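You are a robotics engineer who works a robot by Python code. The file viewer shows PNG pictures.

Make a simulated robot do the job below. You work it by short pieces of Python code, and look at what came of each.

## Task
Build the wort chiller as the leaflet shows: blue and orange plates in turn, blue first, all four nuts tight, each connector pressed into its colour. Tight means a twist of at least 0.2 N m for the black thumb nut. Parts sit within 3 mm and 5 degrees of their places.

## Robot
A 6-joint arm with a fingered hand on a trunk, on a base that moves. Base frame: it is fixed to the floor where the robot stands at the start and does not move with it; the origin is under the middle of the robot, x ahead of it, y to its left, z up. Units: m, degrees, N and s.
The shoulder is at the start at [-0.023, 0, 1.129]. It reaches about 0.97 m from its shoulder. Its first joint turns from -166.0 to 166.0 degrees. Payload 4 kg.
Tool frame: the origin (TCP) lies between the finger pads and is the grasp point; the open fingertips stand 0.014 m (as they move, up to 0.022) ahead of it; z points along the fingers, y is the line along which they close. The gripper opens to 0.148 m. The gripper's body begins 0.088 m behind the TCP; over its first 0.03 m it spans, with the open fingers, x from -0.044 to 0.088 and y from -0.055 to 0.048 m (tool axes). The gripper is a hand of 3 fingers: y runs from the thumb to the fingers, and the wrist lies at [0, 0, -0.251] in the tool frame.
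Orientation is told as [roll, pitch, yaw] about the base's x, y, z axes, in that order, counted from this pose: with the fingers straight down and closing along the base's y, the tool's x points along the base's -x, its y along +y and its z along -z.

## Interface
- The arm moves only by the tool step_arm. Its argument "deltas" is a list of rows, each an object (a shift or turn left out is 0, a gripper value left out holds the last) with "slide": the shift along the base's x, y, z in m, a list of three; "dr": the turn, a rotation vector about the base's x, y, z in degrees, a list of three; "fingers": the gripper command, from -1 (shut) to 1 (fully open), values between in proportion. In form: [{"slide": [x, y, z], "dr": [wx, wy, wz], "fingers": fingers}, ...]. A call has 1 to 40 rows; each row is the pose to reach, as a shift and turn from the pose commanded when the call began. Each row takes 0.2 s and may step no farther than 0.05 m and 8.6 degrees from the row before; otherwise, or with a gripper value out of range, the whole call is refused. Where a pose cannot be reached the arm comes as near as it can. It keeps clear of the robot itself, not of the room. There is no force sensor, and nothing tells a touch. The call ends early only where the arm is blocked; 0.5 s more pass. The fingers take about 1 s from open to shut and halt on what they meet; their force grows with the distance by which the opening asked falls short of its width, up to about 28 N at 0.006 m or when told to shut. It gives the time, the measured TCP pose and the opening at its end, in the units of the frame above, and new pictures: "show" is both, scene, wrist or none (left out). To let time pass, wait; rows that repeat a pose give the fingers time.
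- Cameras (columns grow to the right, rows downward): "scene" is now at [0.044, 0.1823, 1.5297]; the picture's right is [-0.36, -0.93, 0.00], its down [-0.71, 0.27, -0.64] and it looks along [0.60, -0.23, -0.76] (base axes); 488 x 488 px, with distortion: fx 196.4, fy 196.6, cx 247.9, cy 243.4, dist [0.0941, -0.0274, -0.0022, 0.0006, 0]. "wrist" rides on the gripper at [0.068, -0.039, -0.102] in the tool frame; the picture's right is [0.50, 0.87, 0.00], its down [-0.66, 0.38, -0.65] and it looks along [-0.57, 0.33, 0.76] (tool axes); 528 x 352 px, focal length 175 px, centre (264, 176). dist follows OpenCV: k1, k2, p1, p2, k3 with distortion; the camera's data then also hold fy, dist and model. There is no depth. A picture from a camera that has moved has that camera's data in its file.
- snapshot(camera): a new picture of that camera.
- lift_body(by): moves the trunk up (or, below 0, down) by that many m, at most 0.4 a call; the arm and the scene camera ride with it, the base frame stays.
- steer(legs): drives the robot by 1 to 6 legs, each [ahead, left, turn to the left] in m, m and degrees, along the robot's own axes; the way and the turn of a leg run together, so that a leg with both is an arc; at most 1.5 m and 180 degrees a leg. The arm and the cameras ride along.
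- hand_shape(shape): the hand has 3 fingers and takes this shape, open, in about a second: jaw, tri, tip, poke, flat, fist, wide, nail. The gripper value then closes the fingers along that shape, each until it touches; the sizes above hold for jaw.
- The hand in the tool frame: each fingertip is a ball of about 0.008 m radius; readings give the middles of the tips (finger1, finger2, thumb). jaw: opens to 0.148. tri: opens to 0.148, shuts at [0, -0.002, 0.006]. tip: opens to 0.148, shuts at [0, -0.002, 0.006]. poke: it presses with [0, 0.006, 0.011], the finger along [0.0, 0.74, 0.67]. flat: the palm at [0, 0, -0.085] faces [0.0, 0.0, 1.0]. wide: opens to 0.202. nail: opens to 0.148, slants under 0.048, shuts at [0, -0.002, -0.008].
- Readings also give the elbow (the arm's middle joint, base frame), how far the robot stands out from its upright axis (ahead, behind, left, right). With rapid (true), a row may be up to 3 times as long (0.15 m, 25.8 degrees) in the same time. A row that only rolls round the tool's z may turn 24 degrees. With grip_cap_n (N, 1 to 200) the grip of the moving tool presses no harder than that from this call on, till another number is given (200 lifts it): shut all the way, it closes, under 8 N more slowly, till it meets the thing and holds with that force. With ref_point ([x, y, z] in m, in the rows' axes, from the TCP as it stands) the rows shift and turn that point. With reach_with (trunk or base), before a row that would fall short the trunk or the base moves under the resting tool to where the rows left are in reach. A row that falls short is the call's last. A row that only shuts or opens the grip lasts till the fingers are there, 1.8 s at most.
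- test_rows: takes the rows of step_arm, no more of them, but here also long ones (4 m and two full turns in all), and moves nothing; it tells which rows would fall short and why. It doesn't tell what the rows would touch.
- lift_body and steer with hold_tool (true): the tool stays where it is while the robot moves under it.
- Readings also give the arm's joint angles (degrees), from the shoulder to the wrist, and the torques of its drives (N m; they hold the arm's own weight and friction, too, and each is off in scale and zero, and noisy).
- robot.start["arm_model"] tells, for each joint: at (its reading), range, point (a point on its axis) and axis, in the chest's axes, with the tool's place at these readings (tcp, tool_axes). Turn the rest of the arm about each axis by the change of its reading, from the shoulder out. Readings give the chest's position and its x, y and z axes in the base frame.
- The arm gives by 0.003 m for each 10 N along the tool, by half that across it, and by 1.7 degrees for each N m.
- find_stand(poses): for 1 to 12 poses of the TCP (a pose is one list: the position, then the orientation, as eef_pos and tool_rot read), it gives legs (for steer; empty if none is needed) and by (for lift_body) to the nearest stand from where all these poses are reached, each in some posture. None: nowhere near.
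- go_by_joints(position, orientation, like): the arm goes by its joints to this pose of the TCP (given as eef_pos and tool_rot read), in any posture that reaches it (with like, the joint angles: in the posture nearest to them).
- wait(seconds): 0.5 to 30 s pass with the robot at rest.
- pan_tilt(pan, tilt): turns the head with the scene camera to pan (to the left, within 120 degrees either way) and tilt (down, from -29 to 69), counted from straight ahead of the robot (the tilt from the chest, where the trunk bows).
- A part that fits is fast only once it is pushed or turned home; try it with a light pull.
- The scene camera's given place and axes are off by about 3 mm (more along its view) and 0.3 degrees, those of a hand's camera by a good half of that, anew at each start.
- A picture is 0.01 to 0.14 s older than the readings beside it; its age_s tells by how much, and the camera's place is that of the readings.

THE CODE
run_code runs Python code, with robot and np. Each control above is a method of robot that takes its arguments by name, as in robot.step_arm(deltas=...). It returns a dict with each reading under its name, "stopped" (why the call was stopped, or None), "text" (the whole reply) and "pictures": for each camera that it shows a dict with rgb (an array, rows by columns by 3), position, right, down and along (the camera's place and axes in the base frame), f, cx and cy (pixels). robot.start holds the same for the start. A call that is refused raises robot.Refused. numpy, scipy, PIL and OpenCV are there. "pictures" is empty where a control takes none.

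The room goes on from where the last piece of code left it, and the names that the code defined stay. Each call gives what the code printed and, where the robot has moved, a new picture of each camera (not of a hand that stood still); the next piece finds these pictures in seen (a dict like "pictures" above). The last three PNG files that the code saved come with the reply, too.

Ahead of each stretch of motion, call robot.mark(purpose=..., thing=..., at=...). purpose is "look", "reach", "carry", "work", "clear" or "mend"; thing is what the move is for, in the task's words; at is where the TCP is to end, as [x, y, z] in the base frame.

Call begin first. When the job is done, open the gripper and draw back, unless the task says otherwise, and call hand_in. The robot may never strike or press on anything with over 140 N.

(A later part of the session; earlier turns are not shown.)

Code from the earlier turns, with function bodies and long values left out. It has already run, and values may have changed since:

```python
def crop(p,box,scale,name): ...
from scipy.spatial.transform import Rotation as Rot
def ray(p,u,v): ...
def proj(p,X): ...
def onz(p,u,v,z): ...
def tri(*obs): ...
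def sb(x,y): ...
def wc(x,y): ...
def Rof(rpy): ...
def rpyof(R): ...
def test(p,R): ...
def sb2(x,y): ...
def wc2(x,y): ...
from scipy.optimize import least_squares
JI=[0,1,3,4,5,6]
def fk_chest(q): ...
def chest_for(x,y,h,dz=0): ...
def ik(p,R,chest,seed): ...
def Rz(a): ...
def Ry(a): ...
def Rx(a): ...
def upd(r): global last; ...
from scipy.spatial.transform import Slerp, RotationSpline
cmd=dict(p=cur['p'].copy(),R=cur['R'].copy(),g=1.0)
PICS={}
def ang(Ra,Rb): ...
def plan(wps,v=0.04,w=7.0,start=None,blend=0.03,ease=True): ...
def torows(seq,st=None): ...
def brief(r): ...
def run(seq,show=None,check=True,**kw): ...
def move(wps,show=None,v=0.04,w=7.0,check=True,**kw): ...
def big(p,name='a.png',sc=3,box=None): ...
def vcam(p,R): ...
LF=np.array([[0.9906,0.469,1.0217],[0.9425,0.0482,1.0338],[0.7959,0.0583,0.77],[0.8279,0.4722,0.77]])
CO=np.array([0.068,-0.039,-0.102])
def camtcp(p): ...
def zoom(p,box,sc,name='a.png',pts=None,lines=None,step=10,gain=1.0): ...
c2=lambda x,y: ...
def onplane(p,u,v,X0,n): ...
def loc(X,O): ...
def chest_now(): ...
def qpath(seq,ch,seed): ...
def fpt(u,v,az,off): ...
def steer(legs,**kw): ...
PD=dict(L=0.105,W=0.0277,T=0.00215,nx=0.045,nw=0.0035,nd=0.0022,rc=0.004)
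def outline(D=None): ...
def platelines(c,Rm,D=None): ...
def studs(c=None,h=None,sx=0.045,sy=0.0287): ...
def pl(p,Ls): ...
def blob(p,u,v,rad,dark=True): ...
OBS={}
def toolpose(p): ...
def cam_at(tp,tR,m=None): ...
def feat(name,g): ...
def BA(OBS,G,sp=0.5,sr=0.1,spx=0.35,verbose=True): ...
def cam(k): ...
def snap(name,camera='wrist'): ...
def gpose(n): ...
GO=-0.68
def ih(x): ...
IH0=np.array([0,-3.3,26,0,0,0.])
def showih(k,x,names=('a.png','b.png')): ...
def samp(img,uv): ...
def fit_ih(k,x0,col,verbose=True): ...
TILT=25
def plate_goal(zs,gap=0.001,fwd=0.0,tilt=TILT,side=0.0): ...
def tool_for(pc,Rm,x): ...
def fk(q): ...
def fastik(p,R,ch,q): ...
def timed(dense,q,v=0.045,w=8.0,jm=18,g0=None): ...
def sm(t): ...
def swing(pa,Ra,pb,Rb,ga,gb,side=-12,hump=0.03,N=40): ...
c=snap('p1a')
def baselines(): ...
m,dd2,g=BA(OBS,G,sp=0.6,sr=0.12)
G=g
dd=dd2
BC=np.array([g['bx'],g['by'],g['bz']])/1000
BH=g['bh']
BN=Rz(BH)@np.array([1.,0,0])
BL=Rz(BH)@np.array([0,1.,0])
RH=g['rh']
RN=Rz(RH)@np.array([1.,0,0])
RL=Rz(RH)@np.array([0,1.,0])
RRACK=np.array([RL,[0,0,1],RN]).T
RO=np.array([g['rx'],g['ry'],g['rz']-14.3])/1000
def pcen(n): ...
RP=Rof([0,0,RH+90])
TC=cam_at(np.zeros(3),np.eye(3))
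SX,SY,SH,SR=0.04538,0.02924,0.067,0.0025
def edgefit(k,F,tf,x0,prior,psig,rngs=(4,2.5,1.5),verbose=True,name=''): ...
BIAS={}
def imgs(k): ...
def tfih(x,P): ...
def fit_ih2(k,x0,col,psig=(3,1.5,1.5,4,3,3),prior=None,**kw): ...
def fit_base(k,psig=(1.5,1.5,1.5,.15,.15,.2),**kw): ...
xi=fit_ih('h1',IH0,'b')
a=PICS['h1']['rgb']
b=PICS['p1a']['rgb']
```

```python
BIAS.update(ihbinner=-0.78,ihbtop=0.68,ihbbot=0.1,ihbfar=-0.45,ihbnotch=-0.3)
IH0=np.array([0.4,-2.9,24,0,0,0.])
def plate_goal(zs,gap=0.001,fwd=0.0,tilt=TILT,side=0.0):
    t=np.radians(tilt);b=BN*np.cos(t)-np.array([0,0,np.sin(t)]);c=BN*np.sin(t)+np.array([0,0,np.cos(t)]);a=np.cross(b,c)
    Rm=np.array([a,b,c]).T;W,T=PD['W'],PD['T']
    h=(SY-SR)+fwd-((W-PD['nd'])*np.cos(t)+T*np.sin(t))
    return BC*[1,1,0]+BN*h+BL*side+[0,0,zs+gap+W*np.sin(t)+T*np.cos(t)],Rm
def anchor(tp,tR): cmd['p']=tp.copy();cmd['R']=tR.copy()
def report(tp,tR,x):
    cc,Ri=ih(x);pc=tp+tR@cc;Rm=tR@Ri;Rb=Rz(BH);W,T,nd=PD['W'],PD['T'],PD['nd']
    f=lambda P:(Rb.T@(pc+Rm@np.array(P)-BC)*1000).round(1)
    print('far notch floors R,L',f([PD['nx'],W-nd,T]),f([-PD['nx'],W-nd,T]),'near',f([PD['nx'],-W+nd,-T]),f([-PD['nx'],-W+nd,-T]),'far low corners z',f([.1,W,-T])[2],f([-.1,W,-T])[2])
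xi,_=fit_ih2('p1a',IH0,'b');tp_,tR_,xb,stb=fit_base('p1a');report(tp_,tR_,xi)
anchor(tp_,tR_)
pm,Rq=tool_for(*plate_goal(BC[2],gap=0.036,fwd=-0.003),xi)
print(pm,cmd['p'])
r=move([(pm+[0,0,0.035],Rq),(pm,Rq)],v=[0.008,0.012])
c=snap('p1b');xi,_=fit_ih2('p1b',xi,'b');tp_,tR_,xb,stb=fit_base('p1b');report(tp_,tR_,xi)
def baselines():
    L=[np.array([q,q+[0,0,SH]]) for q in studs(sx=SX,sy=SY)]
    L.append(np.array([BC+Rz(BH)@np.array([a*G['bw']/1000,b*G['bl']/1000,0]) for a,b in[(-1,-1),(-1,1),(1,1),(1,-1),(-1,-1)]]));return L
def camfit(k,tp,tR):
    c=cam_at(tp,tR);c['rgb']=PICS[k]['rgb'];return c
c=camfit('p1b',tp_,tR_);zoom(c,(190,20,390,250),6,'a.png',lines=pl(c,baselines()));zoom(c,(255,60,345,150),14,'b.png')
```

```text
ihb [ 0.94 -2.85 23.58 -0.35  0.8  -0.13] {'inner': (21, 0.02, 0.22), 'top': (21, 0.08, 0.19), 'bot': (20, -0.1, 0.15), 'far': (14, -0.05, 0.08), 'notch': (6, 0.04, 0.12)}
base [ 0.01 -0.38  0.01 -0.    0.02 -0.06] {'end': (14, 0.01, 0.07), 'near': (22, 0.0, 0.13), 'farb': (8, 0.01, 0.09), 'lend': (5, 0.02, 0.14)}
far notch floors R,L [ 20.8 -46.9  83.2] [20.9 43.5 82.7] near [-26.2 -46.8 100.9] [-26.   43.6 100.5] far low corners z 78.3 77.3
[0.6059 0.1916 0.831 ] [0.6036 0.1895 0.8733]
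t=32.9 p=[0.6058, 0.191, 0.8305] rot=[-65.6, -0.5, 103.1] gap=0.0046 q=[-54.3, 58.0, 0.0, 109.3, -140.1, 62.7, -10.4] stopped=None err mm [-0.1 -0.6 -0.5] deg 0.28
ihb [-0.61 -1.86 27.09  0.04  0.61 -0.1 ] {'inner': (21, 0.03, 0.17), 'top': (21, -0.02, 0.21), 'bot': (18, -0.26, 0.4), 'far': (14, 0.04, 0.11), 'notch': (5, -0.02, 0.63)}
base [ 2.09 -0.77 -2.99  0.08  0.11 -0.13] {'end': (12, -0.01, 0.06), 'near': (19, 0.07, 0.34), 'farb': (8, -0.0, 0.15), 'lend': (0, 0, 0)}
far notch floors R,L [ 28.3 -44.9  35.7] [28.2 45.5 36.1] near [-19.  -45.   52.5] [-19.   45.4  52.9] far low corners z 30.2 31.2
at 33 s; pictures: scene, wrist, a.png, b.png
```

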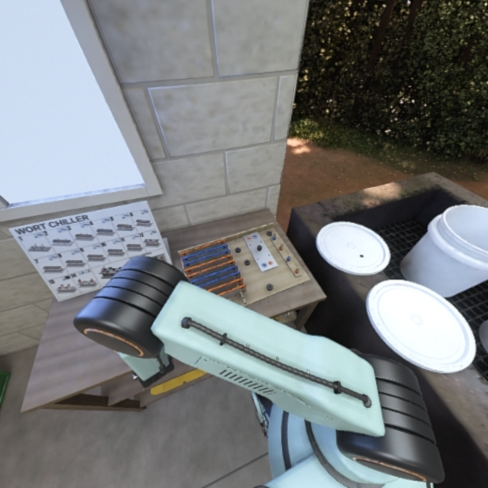

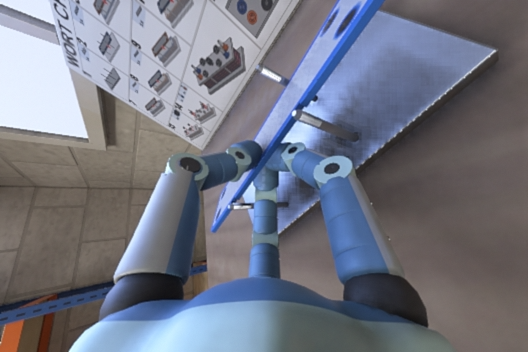

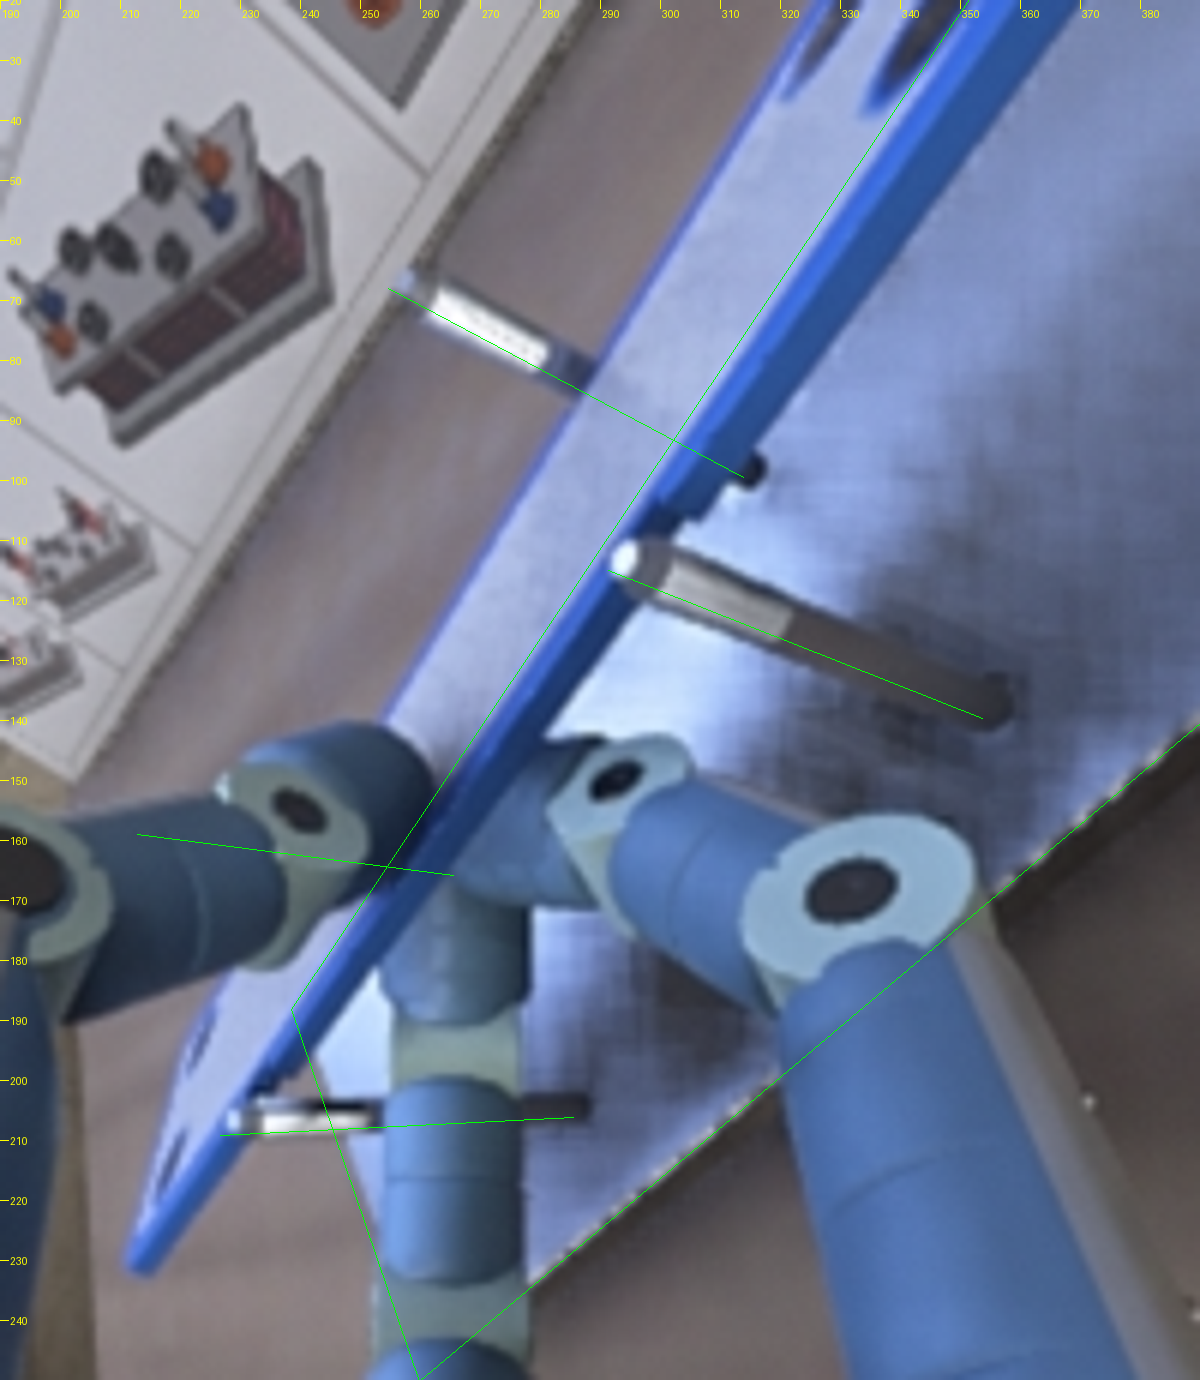

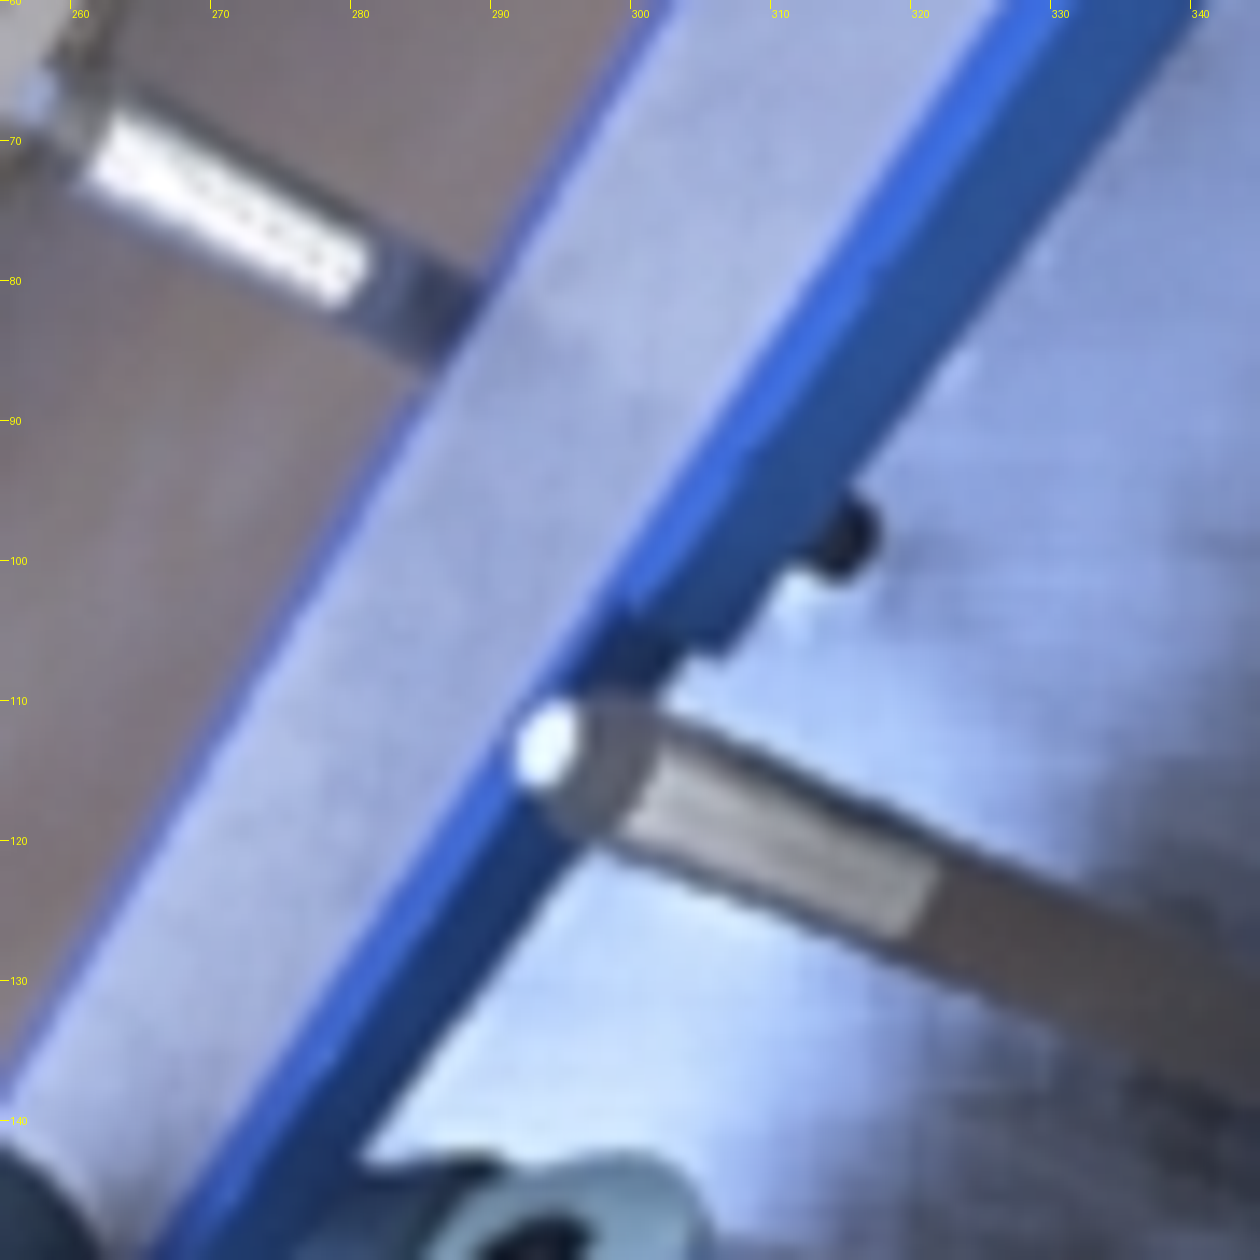

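```python
def pnp(k,pts,sp=1.0,sr=0.15,spx=0.35,fn=None):
    tp,tR=toolpose(PICS[k]);Xs=np.array([(fn or (lambda n:feat(n,G)))(n) for n in pts]);U=np.array(list(pts.values()))
    def pose(x):return tp+x[:3]/1000,Rot.from_rotvec(x[3:],degrees=True).as_matrix()@tR
    f=lambda x:np.r_[((proj(cam_at(*pose(x)),Xs)-U)/spx).ravel(),x[:3]/sp,x[3:]/sr]
    r=least_squares(f,np.zeros(6),loss='soft_l1',f_scale=2);print('pnp',r.x.round(2),(r.fun[:-6]*spx).round(1));return pose(r.x)
xi,_=fit_ih2('p1a',IH0,'b')
OBS['p1b']=dict(t1=(294,113.1),t3=(257.6,66.7),t2=(229,206.4),s3=(315,98.3),s2=(287.3,204.5))
tp_,tR_=pnp('p1b',OBS['p1b']);report(tp_,tR_,xi);print(((tp_-cmd['p'])*1000).round(1))
anchor((tp_+cmd['p'])/2,cmd['R'])
p1,Rq=tool_for(*plate_goal(BC[2],gap=0.008,fwd=-0.0025),xi)
p2,Rq=tool_for(*plate_goal(BC[2],gap=0.002,fwd=-0.0007),xi)
r=move([(p1,Rq),(p2,Rq)],v=[0.012,0.005]);print(r['fingertips'],r['joint torques'])
c=snap('p1c');report(c['tp'],c['tR'],xi)
zoom(c,(170,20,390,250),6,'a.png',lines=pl(c,baselines()));zoom(c,(225,40,345,150),11,'b.png')
```

```text
ihb [ 0.94 -2.85 23.58 -0.35  0.8  -0.13] {'inner': (21, 0.02, 0.22), 'top': (21, 0.08, 0.19), 'bot': (20, -0.1, 0.15), 'far': (14, -0.05, 0.08), 'notch': (6, 0.04, 0.12)}
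pnp [ 0.14 -0.17 -0.78  0.04  0.03 -0.  ] [ 0.1 -0.2 -0.1  0.2  0.1  0.2  0.4  0.1 -0.5 -0.3]
far notch floors R,L [ 23.7 -45.5  40.2] [23.7 44.9 40.4] near [-23.5 -45.6  57.3] [-23.5  44.8  57.5] far low corners z 35.0 35.4
[-0.  -0.4 -1. ]
t=34.1 p=[0.6069, 0.1905, 0.7982] rot=[-65.6, -0.3, 103.1] gap=0.0048 q=[-53.8, 62.9, 0.0, 106.0, -141.1, 63.8, -9.2] stopped=None err mm [-1.3 -1.6  1.2] deg 0.32
[[0.0054, 0.0041, 0.0043], [-0.0047, 0.0039, 0.0053], [-0.0001, -0.01, 0.0048]] [-2.11, -21.89, -0.55, -3.46, -0.09, 1.43, -0.06]
far notch floors R,L [ 24.6 -45.6   8.1] [24.5 44.8  8. ] near [-22.6 -45.6  25.2] [-22.6  44.8  25.1] far low corners z 2.9 2.8
at 34 s; pictures: scene, wrist, a.png, b.png
```

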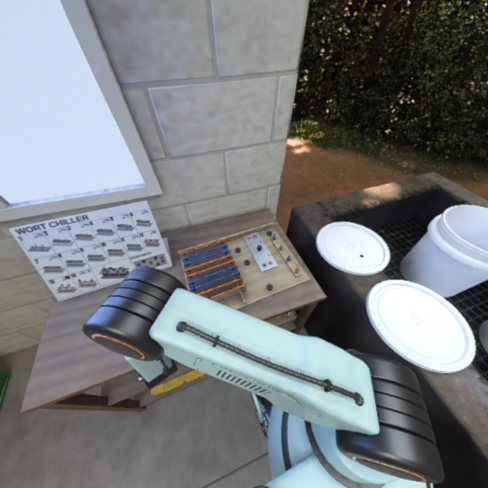

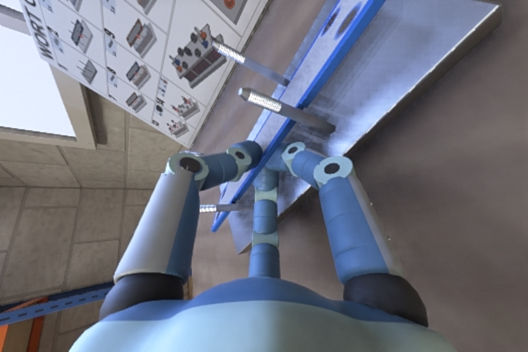

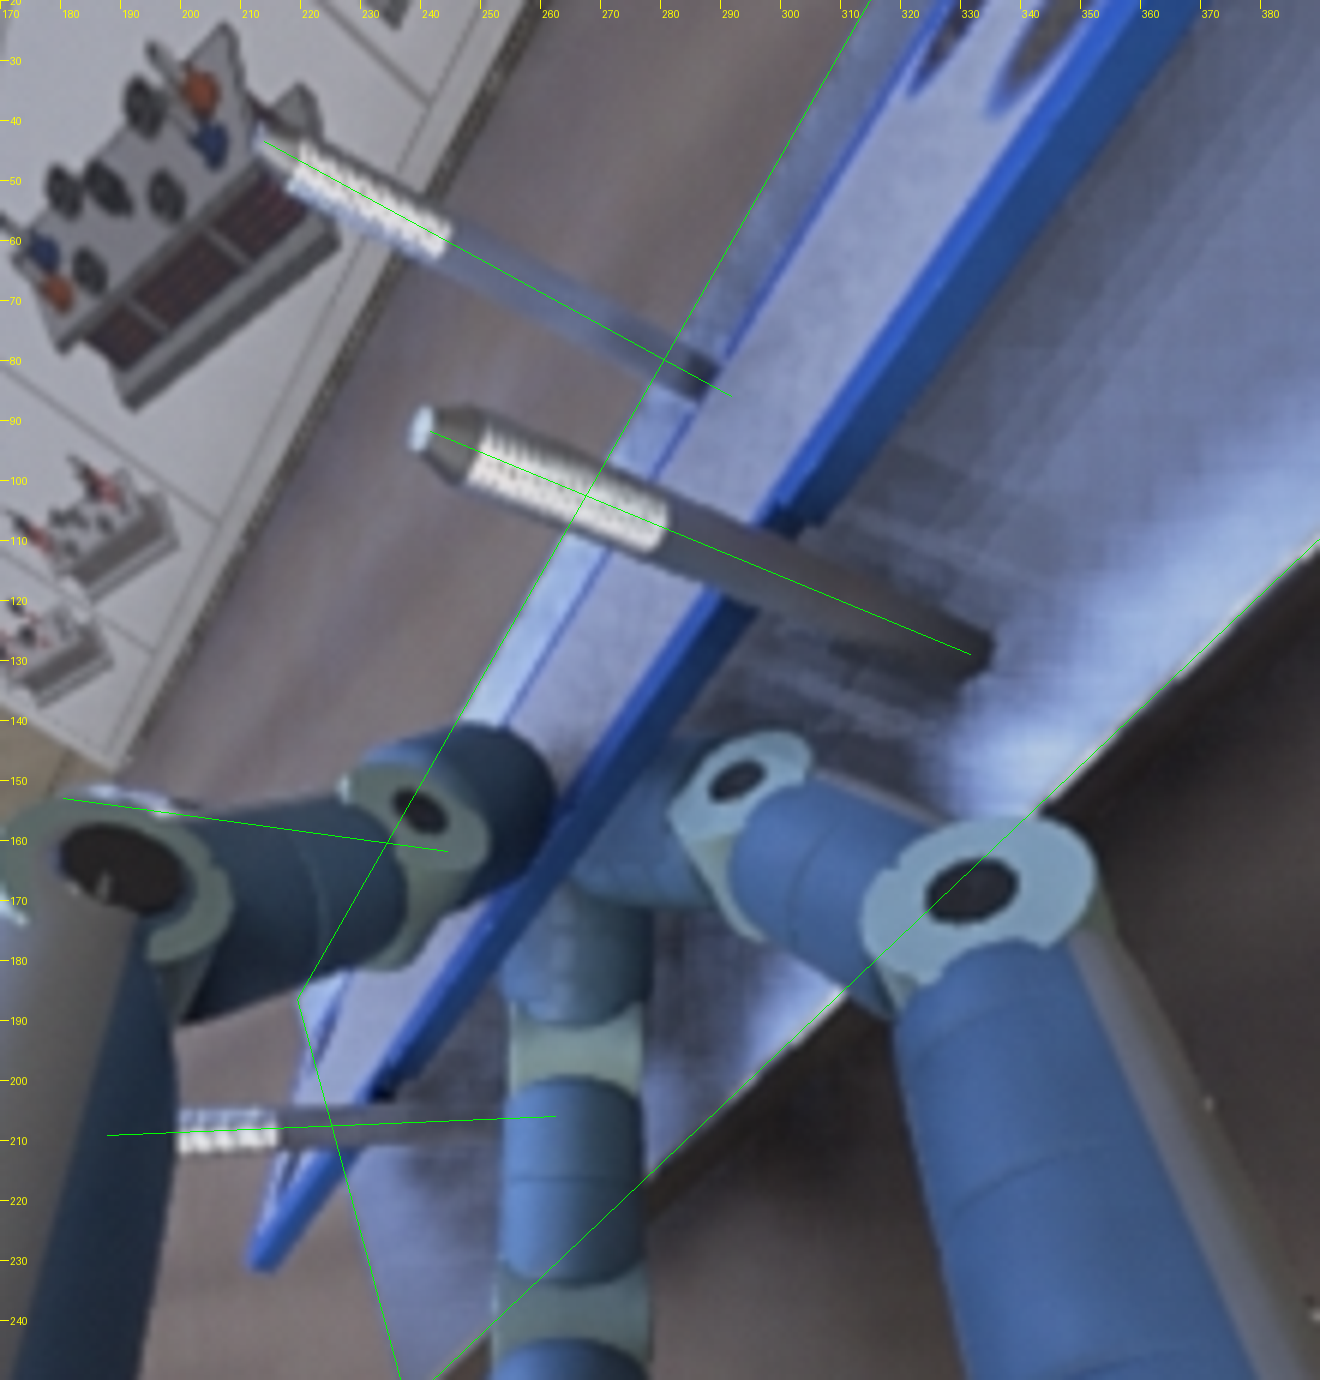

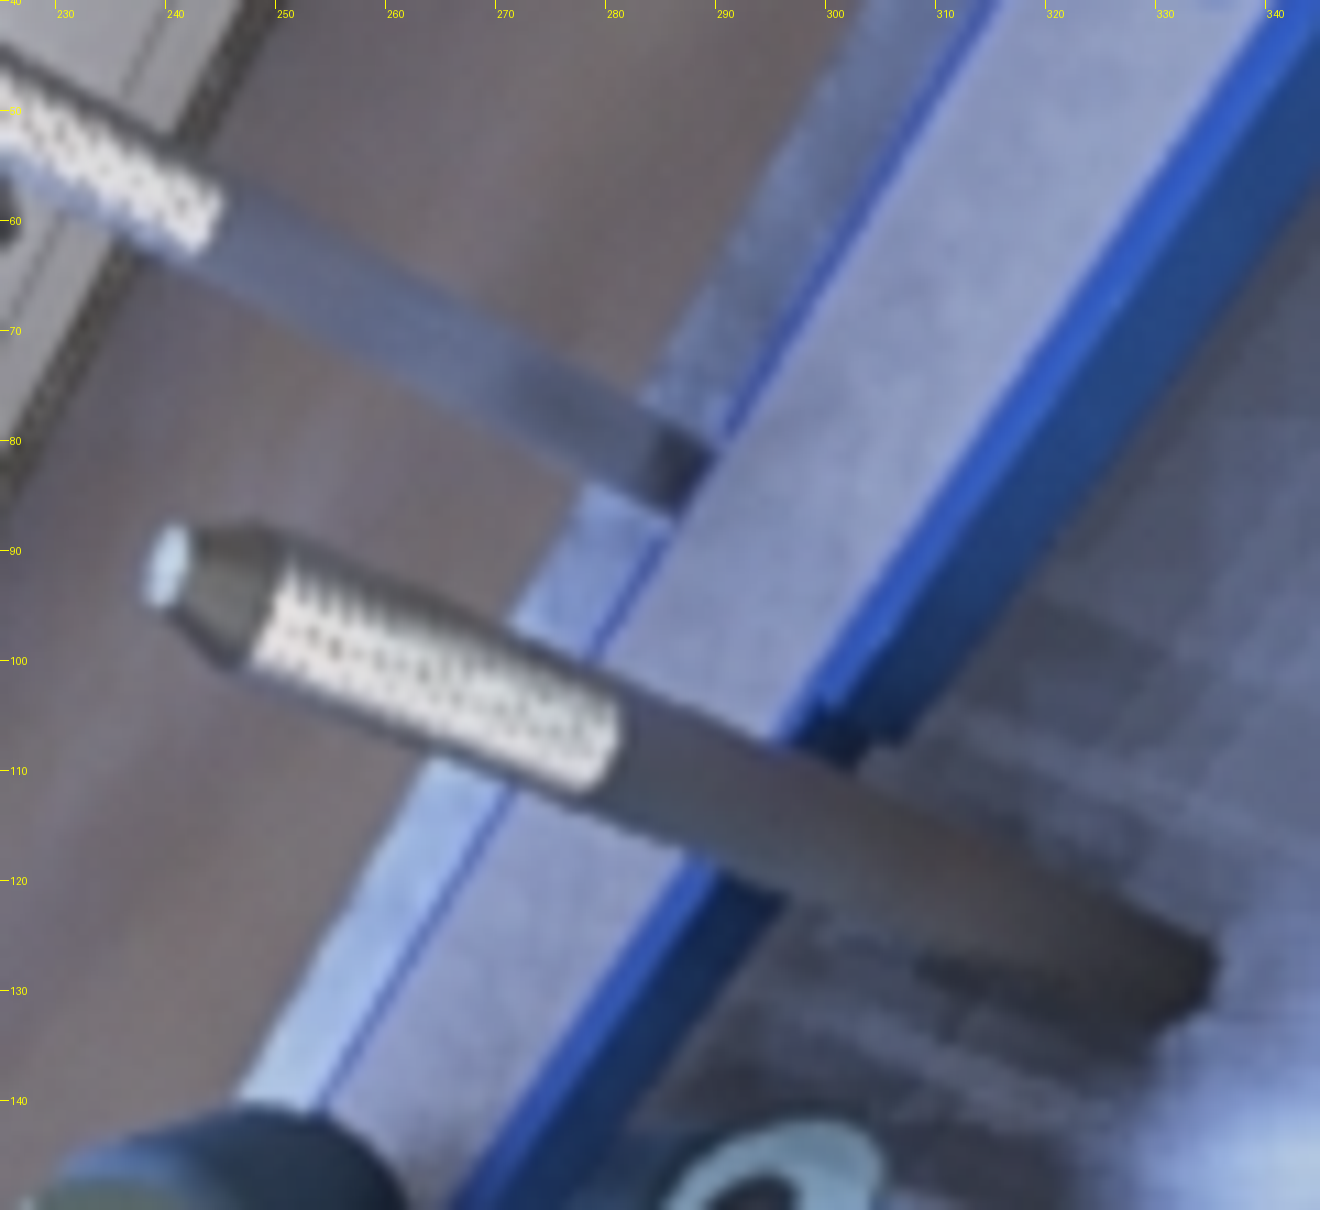

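```python
tp_,tR_=pnp('p1c',dict(t1=(240.2,91.3),t3=(212.3,42.5),s1=(333,129.7)));report(tp_,tR_,xi)
anchor(tp_,cmd['R'])
p2,Rq=tool_for(*plate_goal(BC[2],gap=0.0008,fwd=-0.0004),xi);print((p2-cmd['p'])*1000)
GR=-0.84
r=run([(p2,Rq,-1),(p2,Rq,-1),(p2,Rq,GR)]);print(r['fingertips'])
c=snap('p1d');zoom(c,(170,20,390,250),5,'a.png')
robot.mark(purpose='clear',thing='first blue plate',at=(p2-BN*0.03).tolist())
r=move([(p2-BN*0.022,Rq,GR),(p2-BN*0.032+[0,0,0.006],Rq,GR)],v=[0.005,0.01]);print(r['fingertips'])
c=snap('p1e')
flat=lambda n:platelines(BC+[0,0,PD['T']*(2*n-1)],np.array([-BL,BN,[0,0,1]]).T)
zoom(c,(170,0,450,250),5,'b.png',lines=pl(c,flat(1)))
```

```text
pnp [ 1.72  0.97 -1.5   0.06 -0.01 -0.06] [ 0.   0.2  0.2 -0.2 -0.3 -0.1]
far notch floors R,L [ 26.5 -45.    6.5] [26.5 45.4  6.5] near [-20.7 -45.   23.6] [-20.7  45.4  23.6] far low corners z 1.3 1.4
[-0.0407 -0.191  -0.4311]
t=35.2 p=[0.6092, 0.1912, 0.7972] rot=[-65.7, -0.4, 103.0] gap=0.0104 q=[-53.6, 63.1, 0.0, 105.6, -141.3, 63.7, -9.3] stopped=None err mm [ 0.7 -1.   1.4] deg 0.36
[[0.0083, 0.0063, 0.0046], [-0.0069, 0.0063, 0.0057], [-0.0003, -0.013, 0.0045]]
t=37.1 p=[0.5764, 0.1838, 0.8037] rot=[-65.7, -0.4, 103.1] gap=0.0123 q=[-56.2, 61.6, 0.0, 111.1, -139.8, 67.1, -6.8] stopped=None err mm [-0.8 -1.5  1.9] deg 0.37
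[[0.0112, 0.0064, 0.0049], [-0.0103, 0.0075, 0.005], [0.0004, -0.0146, 0.0062]]
at 37 s; pictures: scene, wrist, a.png, b.png
```

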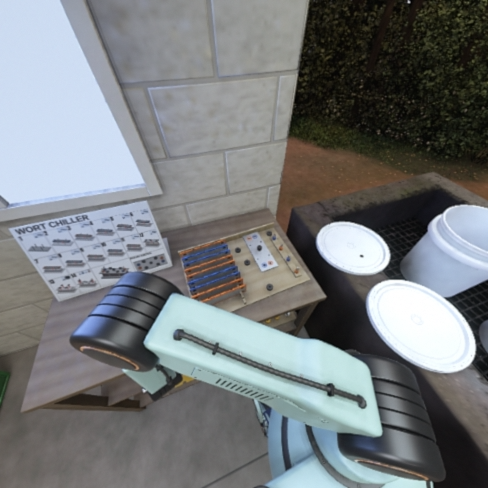

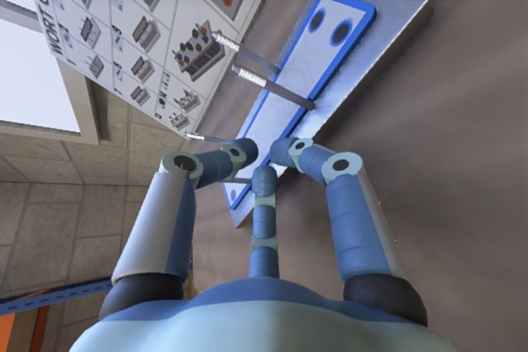

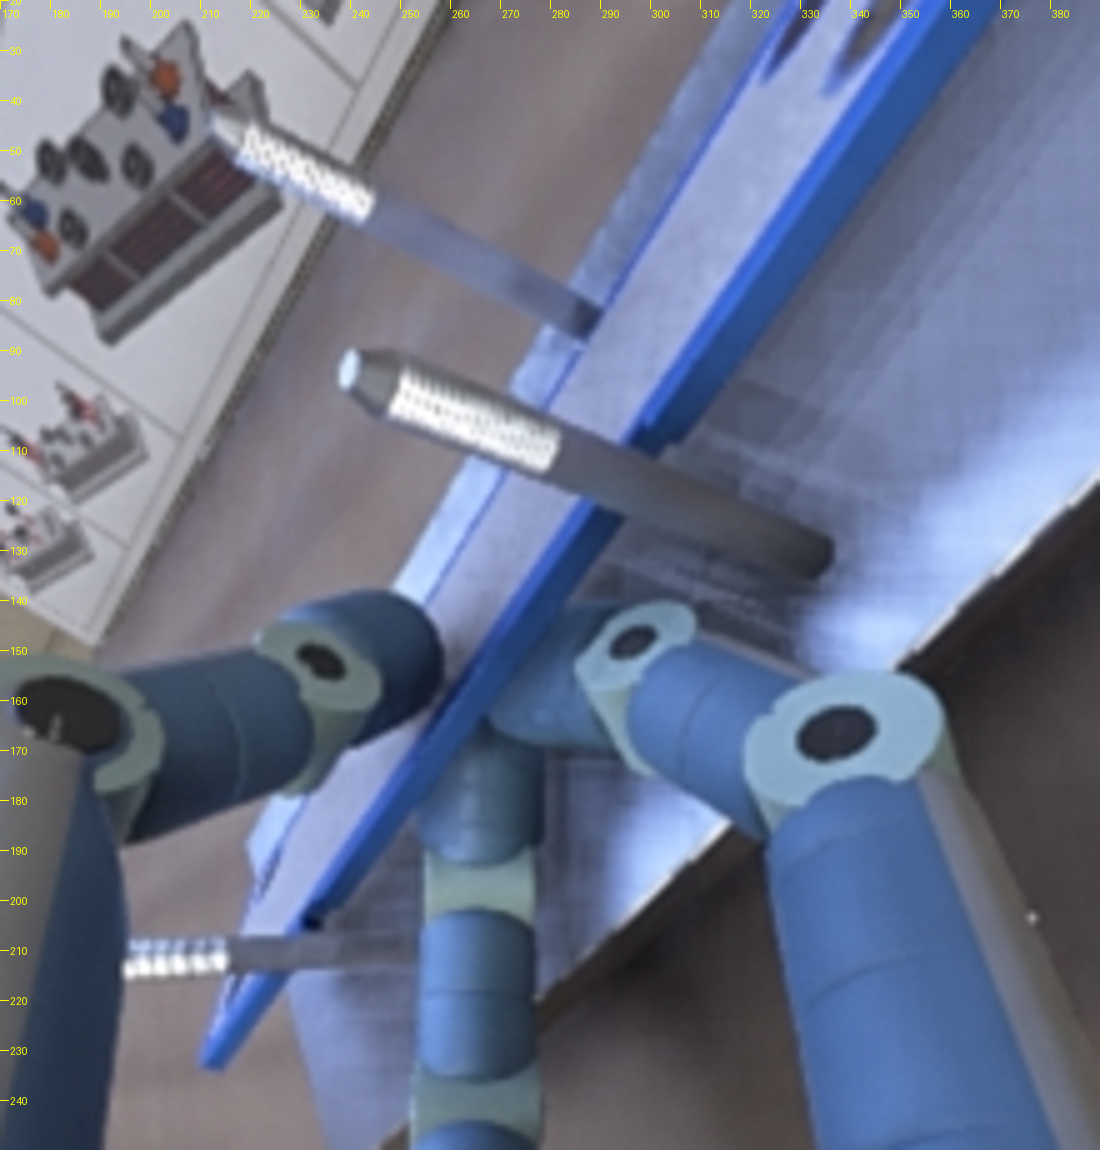

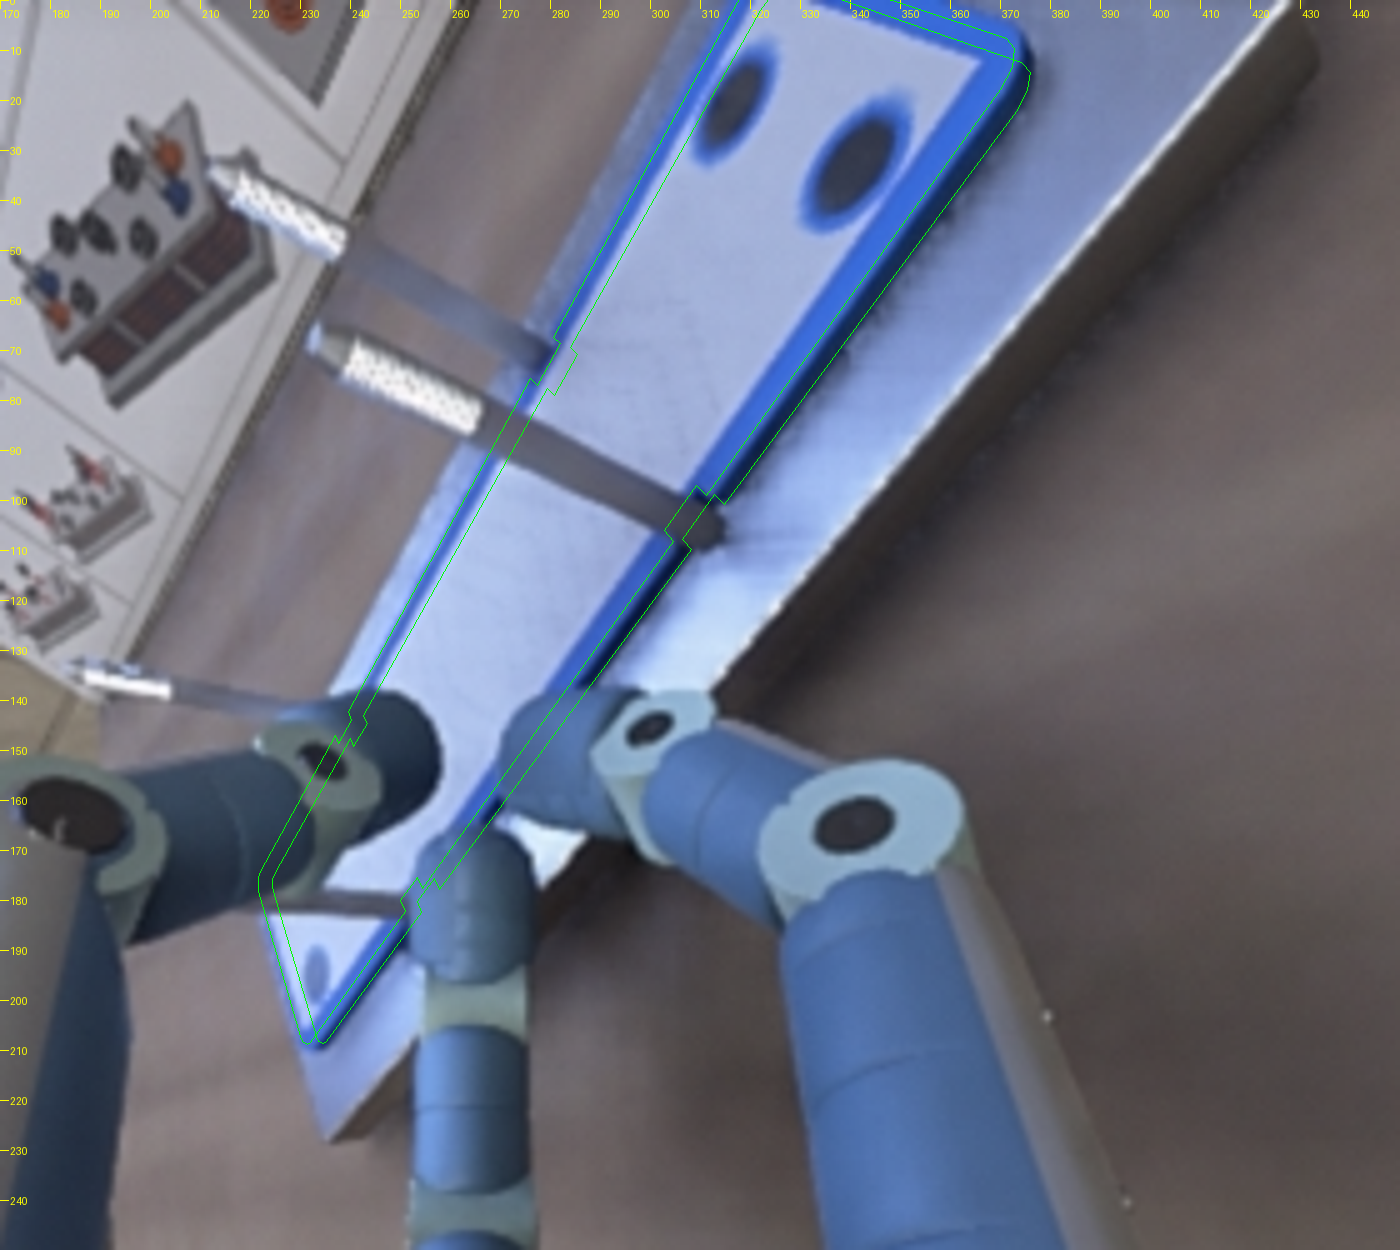

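```python
for k in ('p1a','p1b','p1c','p1d','p1e'):
    p=PICS[k];Rb=Rz(BH);print(k,'cam-cmd',(Rb.T@(camtcp(p)[0]-p['cp'])*1000).round(1),'eef-cmd',(Rb.T@(p['tp']-p['cp'])*1000).round(1),'cmd',(Rb.T@(p['cp']-BC)*1000).round(1),p['age_s'])
tp_,tR_=pnp('p1d',dict(t1=(239.8,93.7),t3=(212.2,43.3),s1=(334,131.2)));report(tp_,tR_,xi);print((Rz(BH).T@(tp_-BC)*1000).round(1))
tp_,tR_=pnp('p1e',dict(t1=(232.8,67.3),t3=(211.6,34.6),t4=(182.3,133.2),s1=(312.3,105.8),B=(235.6,227.5)));print((Rz(BH).T@(tp_-BC)*1000).round(1))
c=camfit('p1e',tp_,tR_);zoom(c,(260,0,400,140),10,'a.png',lines=pl(c,flat(1)+baselines()))
a=PICS['p1c']['rgb'];b=PICS['p1d']['rgb']
zoom(np.concatenate([a[70:135,270:340],b[70:135,270:340]],1),(0,0,140,65),12,'b.png')
```

```text
p1a cam-cmd [-0.1  1.1 -0.3] eef-cmd [-1.   0.   1.7] cmd [-24.7  -1.   98.9] 0.037
p1b cam-cmd [-0.3  0.1 -0.1] eef-cmd [-0.3 -0.6 -0.5] cmd [-22.4   0.6  57. ] 0.031
p1c cam-cmd [-2.9  0.1  1. ] eef-cmd [-1.6 -1.3  1.2] cmd [-20.1   0.6  23. ] 0.043
p1d cam-cmd [-0.2 -0.2  1.6] eef-cmd [ 0.5 -1.1  1.4] cmd [-19.8   0.6  21.8] 0.039
p1e cam-cmd [-0.7 -0.6  1.3] eef-cmd [-1.1 -1.3  1.9] cmd [-51.8   0.6  27.8] 0.048
pnp [ 1.55  0.8  -0.99  0.1  -0.    0.02] [ 0.2 -0.1  0.  -0.  -0.3  0.1]
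far notch floors R,L [ 28.2 -45.1   6.1] [28.2 45.3  6.3] near [-19.  -45.2  23.1] [-19.   45.2  23.3] far low corners z 0.8 1.3
[-18.1   0.6  21.8]
pnp [-0.5  -0.41  0.14  0.17  0.18 -0.09] [-0.   0.1  0.3 -1.2  1.   0.2 -0.5  0.1 -0.6  0.5]
[-53.   -0.3  29.1]
at 37 s; pictures: a.png, b.png
```

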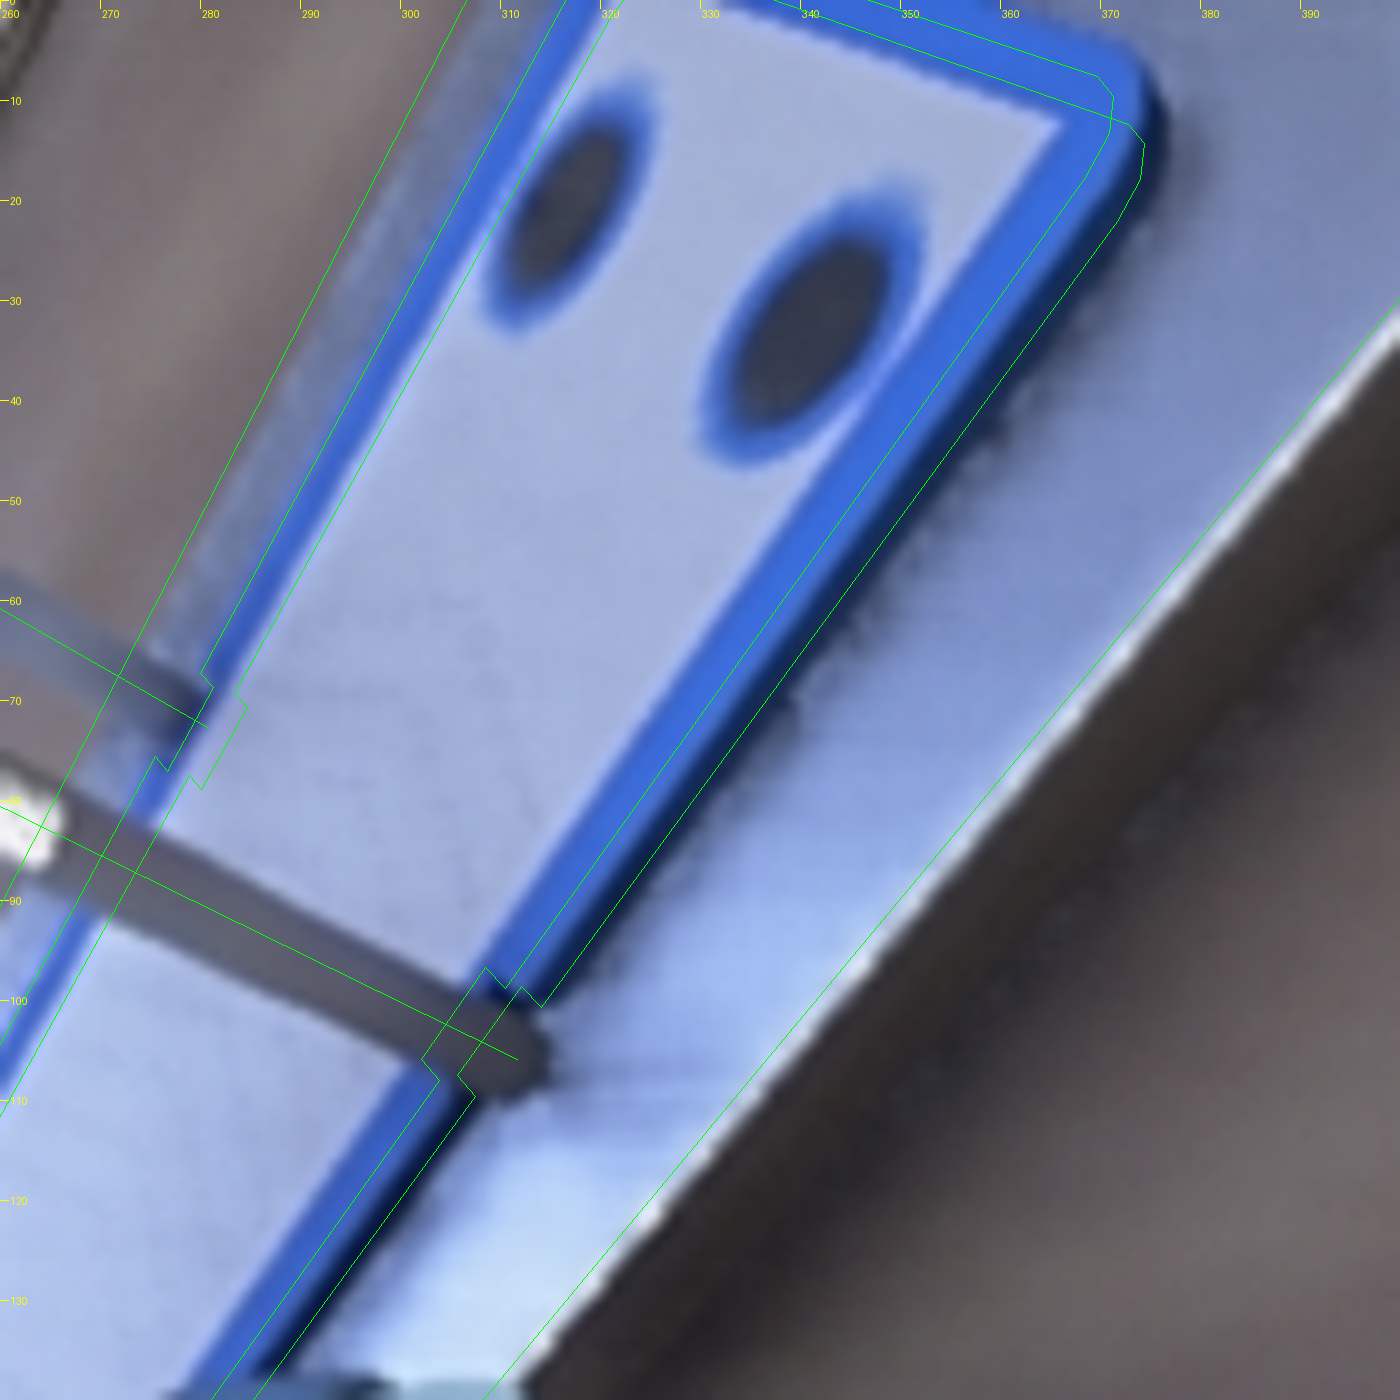

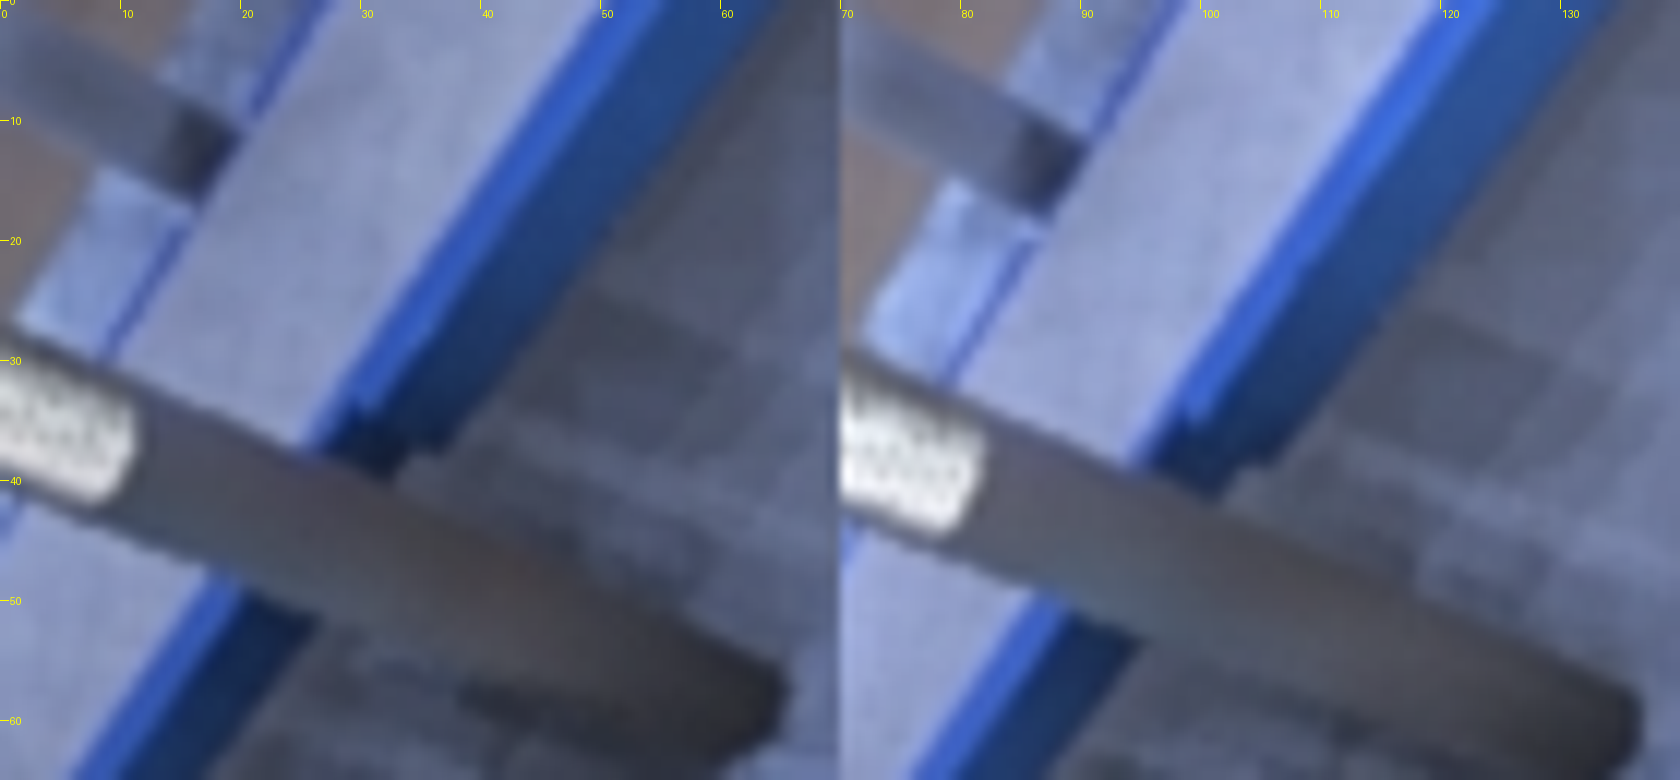

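```python
import time
def handpts(rt):
    """spheres (x,y,z,r) of the hand for tip radius rt"""
    out=[];k=(rt-0.02)/0.062
    for az in(30,150,-90):
        e=np.array([np.cos(np.radians(az)),np.sin(np.radians(az)),0]);z=np.array([0,0,1.])
        hub=(0.036,-0.007) if az>0 else (0.0314,-0.012)
        ch=[(rt,0.006,0.009),(hub[0]+(0.08-hub[0])*k,hub[1]+(-0.013-hub[1])*max(k,0),0.009),(0.051+0.017*k,-0.039-0.007*k,0.011),(0.038,-0.088,0.012)]
        for a,b in zip(ch[:-1],ch[1:]):
            for t in np.linspace(0,1,4):
                v=np.array(a)*(1-t)+np.array(b)*t;out.append(np.r_[e*v[0]+z*v[1],v[2]])
    out+=[[0,0,-0.125,0.048],[0,0,-0.18,0.045],[0,0,-0.25,0.055],[*CO,0.02]]
    return np.array(out)
def boxd(P,c,Rm,h):
    d=np.abs((P-c)@Rm)-h;return np.linalg.norm(np.maximum(d,0),axis=1)+np.minimum(d.max(1),0)
ST=dict(inrack=set(range(2,11)),stack=1,T=0.0041,extra=[])
LN=np.cross(LF[1]-LF[0],LF[3]-LF[0]);LN/=np.linalg.norm(LN);LU=(LF[1]-LF[0])/np.linalg.norm(LF[1]-LF[0])
def clear(seq,held=None,skip=()):
    res=[]
    for d in seq:
        S=handpts(0.008+0.037*(d[2]+1))
        if held is not None:S=np.r_[S,held]
        P=d[0]+S[:,:3]@d[1].T;o={}
        o['table']=P[:,2]-0.762
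        o['base']=boxd(P,BC-[0,0,0.006],Rz(BH),np.array([.0477,.1147,.006]))
        hs=ST['stack']*ST['T'];o['stack']=boxd(P,BC+[0,0,hs/2],Rz(BH),np.array([.028,.105,hs/2]))
        o['stud']=np.min([np.hypot(np.maximum(np.linalg.norm((P-q)[:,:2],axis=1)-SR,0),np.maximum(P[:,2]-q[2]-SH,0)) for q in studs(sx=SX,sy=SY)],0)
        ns=[n for n in ST['inrack'] if n not in skip]
        if ns:o['rack']=np.min([boxd(P,pcen(n),RRACK,np.array([.105,.028,.0021])) for n in ns],0)
        o['leaf']=boxd(P,LF.mean(0),np.array([LU,np.cross(LN,LU),LN]).T,np.array([.215,.155,.002]))
        for nm,c_,R_,h_ in ST['extra']:
            if nm not in skip:o[nm]=np.minimum(o.get(nm,9),boxd(P,c_,R_,h_))
        k=min(o,key=lambda k:(o[k]-S[:,3]).min());res.append(f"{k}:{(o[k]-S[:,3]).min()*1000:.0f}")
    return ' '.join(res)
def heldplate(x): return np.array([np.r_[tfih(x,np.array([[a,b,0]]))[0],0.002] for a in np.linspace(-.103,.103,28) for b in(-.026,0,.026)])
def bez(P,t):
    P=[np.array(p,float) for p in P]
    while len(P)>1:P=[a*(1-t)+b*t for a,b in zip(P[:-1],P[1:])]
    return P[0]
def curve(P,Ra,Rb,ga,gb,t0=0.1,t1=0.92,side=0,v=0.045,N=50,axis=Rx):
    sl=Slerp([0,1],Rot.from_matrix([Ra,Rb]));out=[]
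    for t in np.linspace(0,1,N+1):
        u=np.clip((t-t0)/(t1-t0),0,1);u=0.5*u+0.5*sm(u)
        out.append((bez(P,t),axis(side*np.sin(np.pi*u))@sl(u).as_matrix(),ga+(gb-ga)*u,v))
    return out
def line(pa,pb,R,g,v,N=6,Rb=None,gb=None):
    sl=Slerp([0,1],Rot.from_matrix([R,R if Rb is None else Rb]))
    return [(pa+(pb-pa)*t,sl(t).as_matrix(),g if gb is None else g+(gb-g)*t,v) for t in np.linspace(0,1,N+1)[1:]]
def qnow():return np.array(last['joint angles'])[JI]
UP=np.array([0,0,1.])
def gpose(n): return pcen(n)*[1,1,0]-RN*0.005+[0,0,0.8233]
def to_rack(n):
    gp=gpose(n);A=cmd['p']
    D=curve([A,A*[1,1,0]+UP*0.93-BN*0.01,gp+UP*0.12,gp+UP*0.03],cmd['R'],RP,cmd['g'],GO,t0=0.12,t1=0.9,side=-8,v=0.042)
    D+=line(gp+UP*0.03,gp,RP,GO,0.011)
    return timed(D,qnow(),w=7.5,jm=16)
seq,Q=to_rack(2);print(len(seq),Q[:,4].min(),Q[-1].round(0));print(clear(seq))
```

```text
17 21.417083939099538 [ -21.   35.  117.   -7.   21. -154.]
stud:27 stud:24 stud:43 stud:58 rack:72 rack:69 rack:68 rack:67 rack:66 rack:64 rack:61 rack:55 rack:37 rack:13 rack:5 rack:2 rack:-1
at 37 s; pictures: none, as the robot has not moved
```

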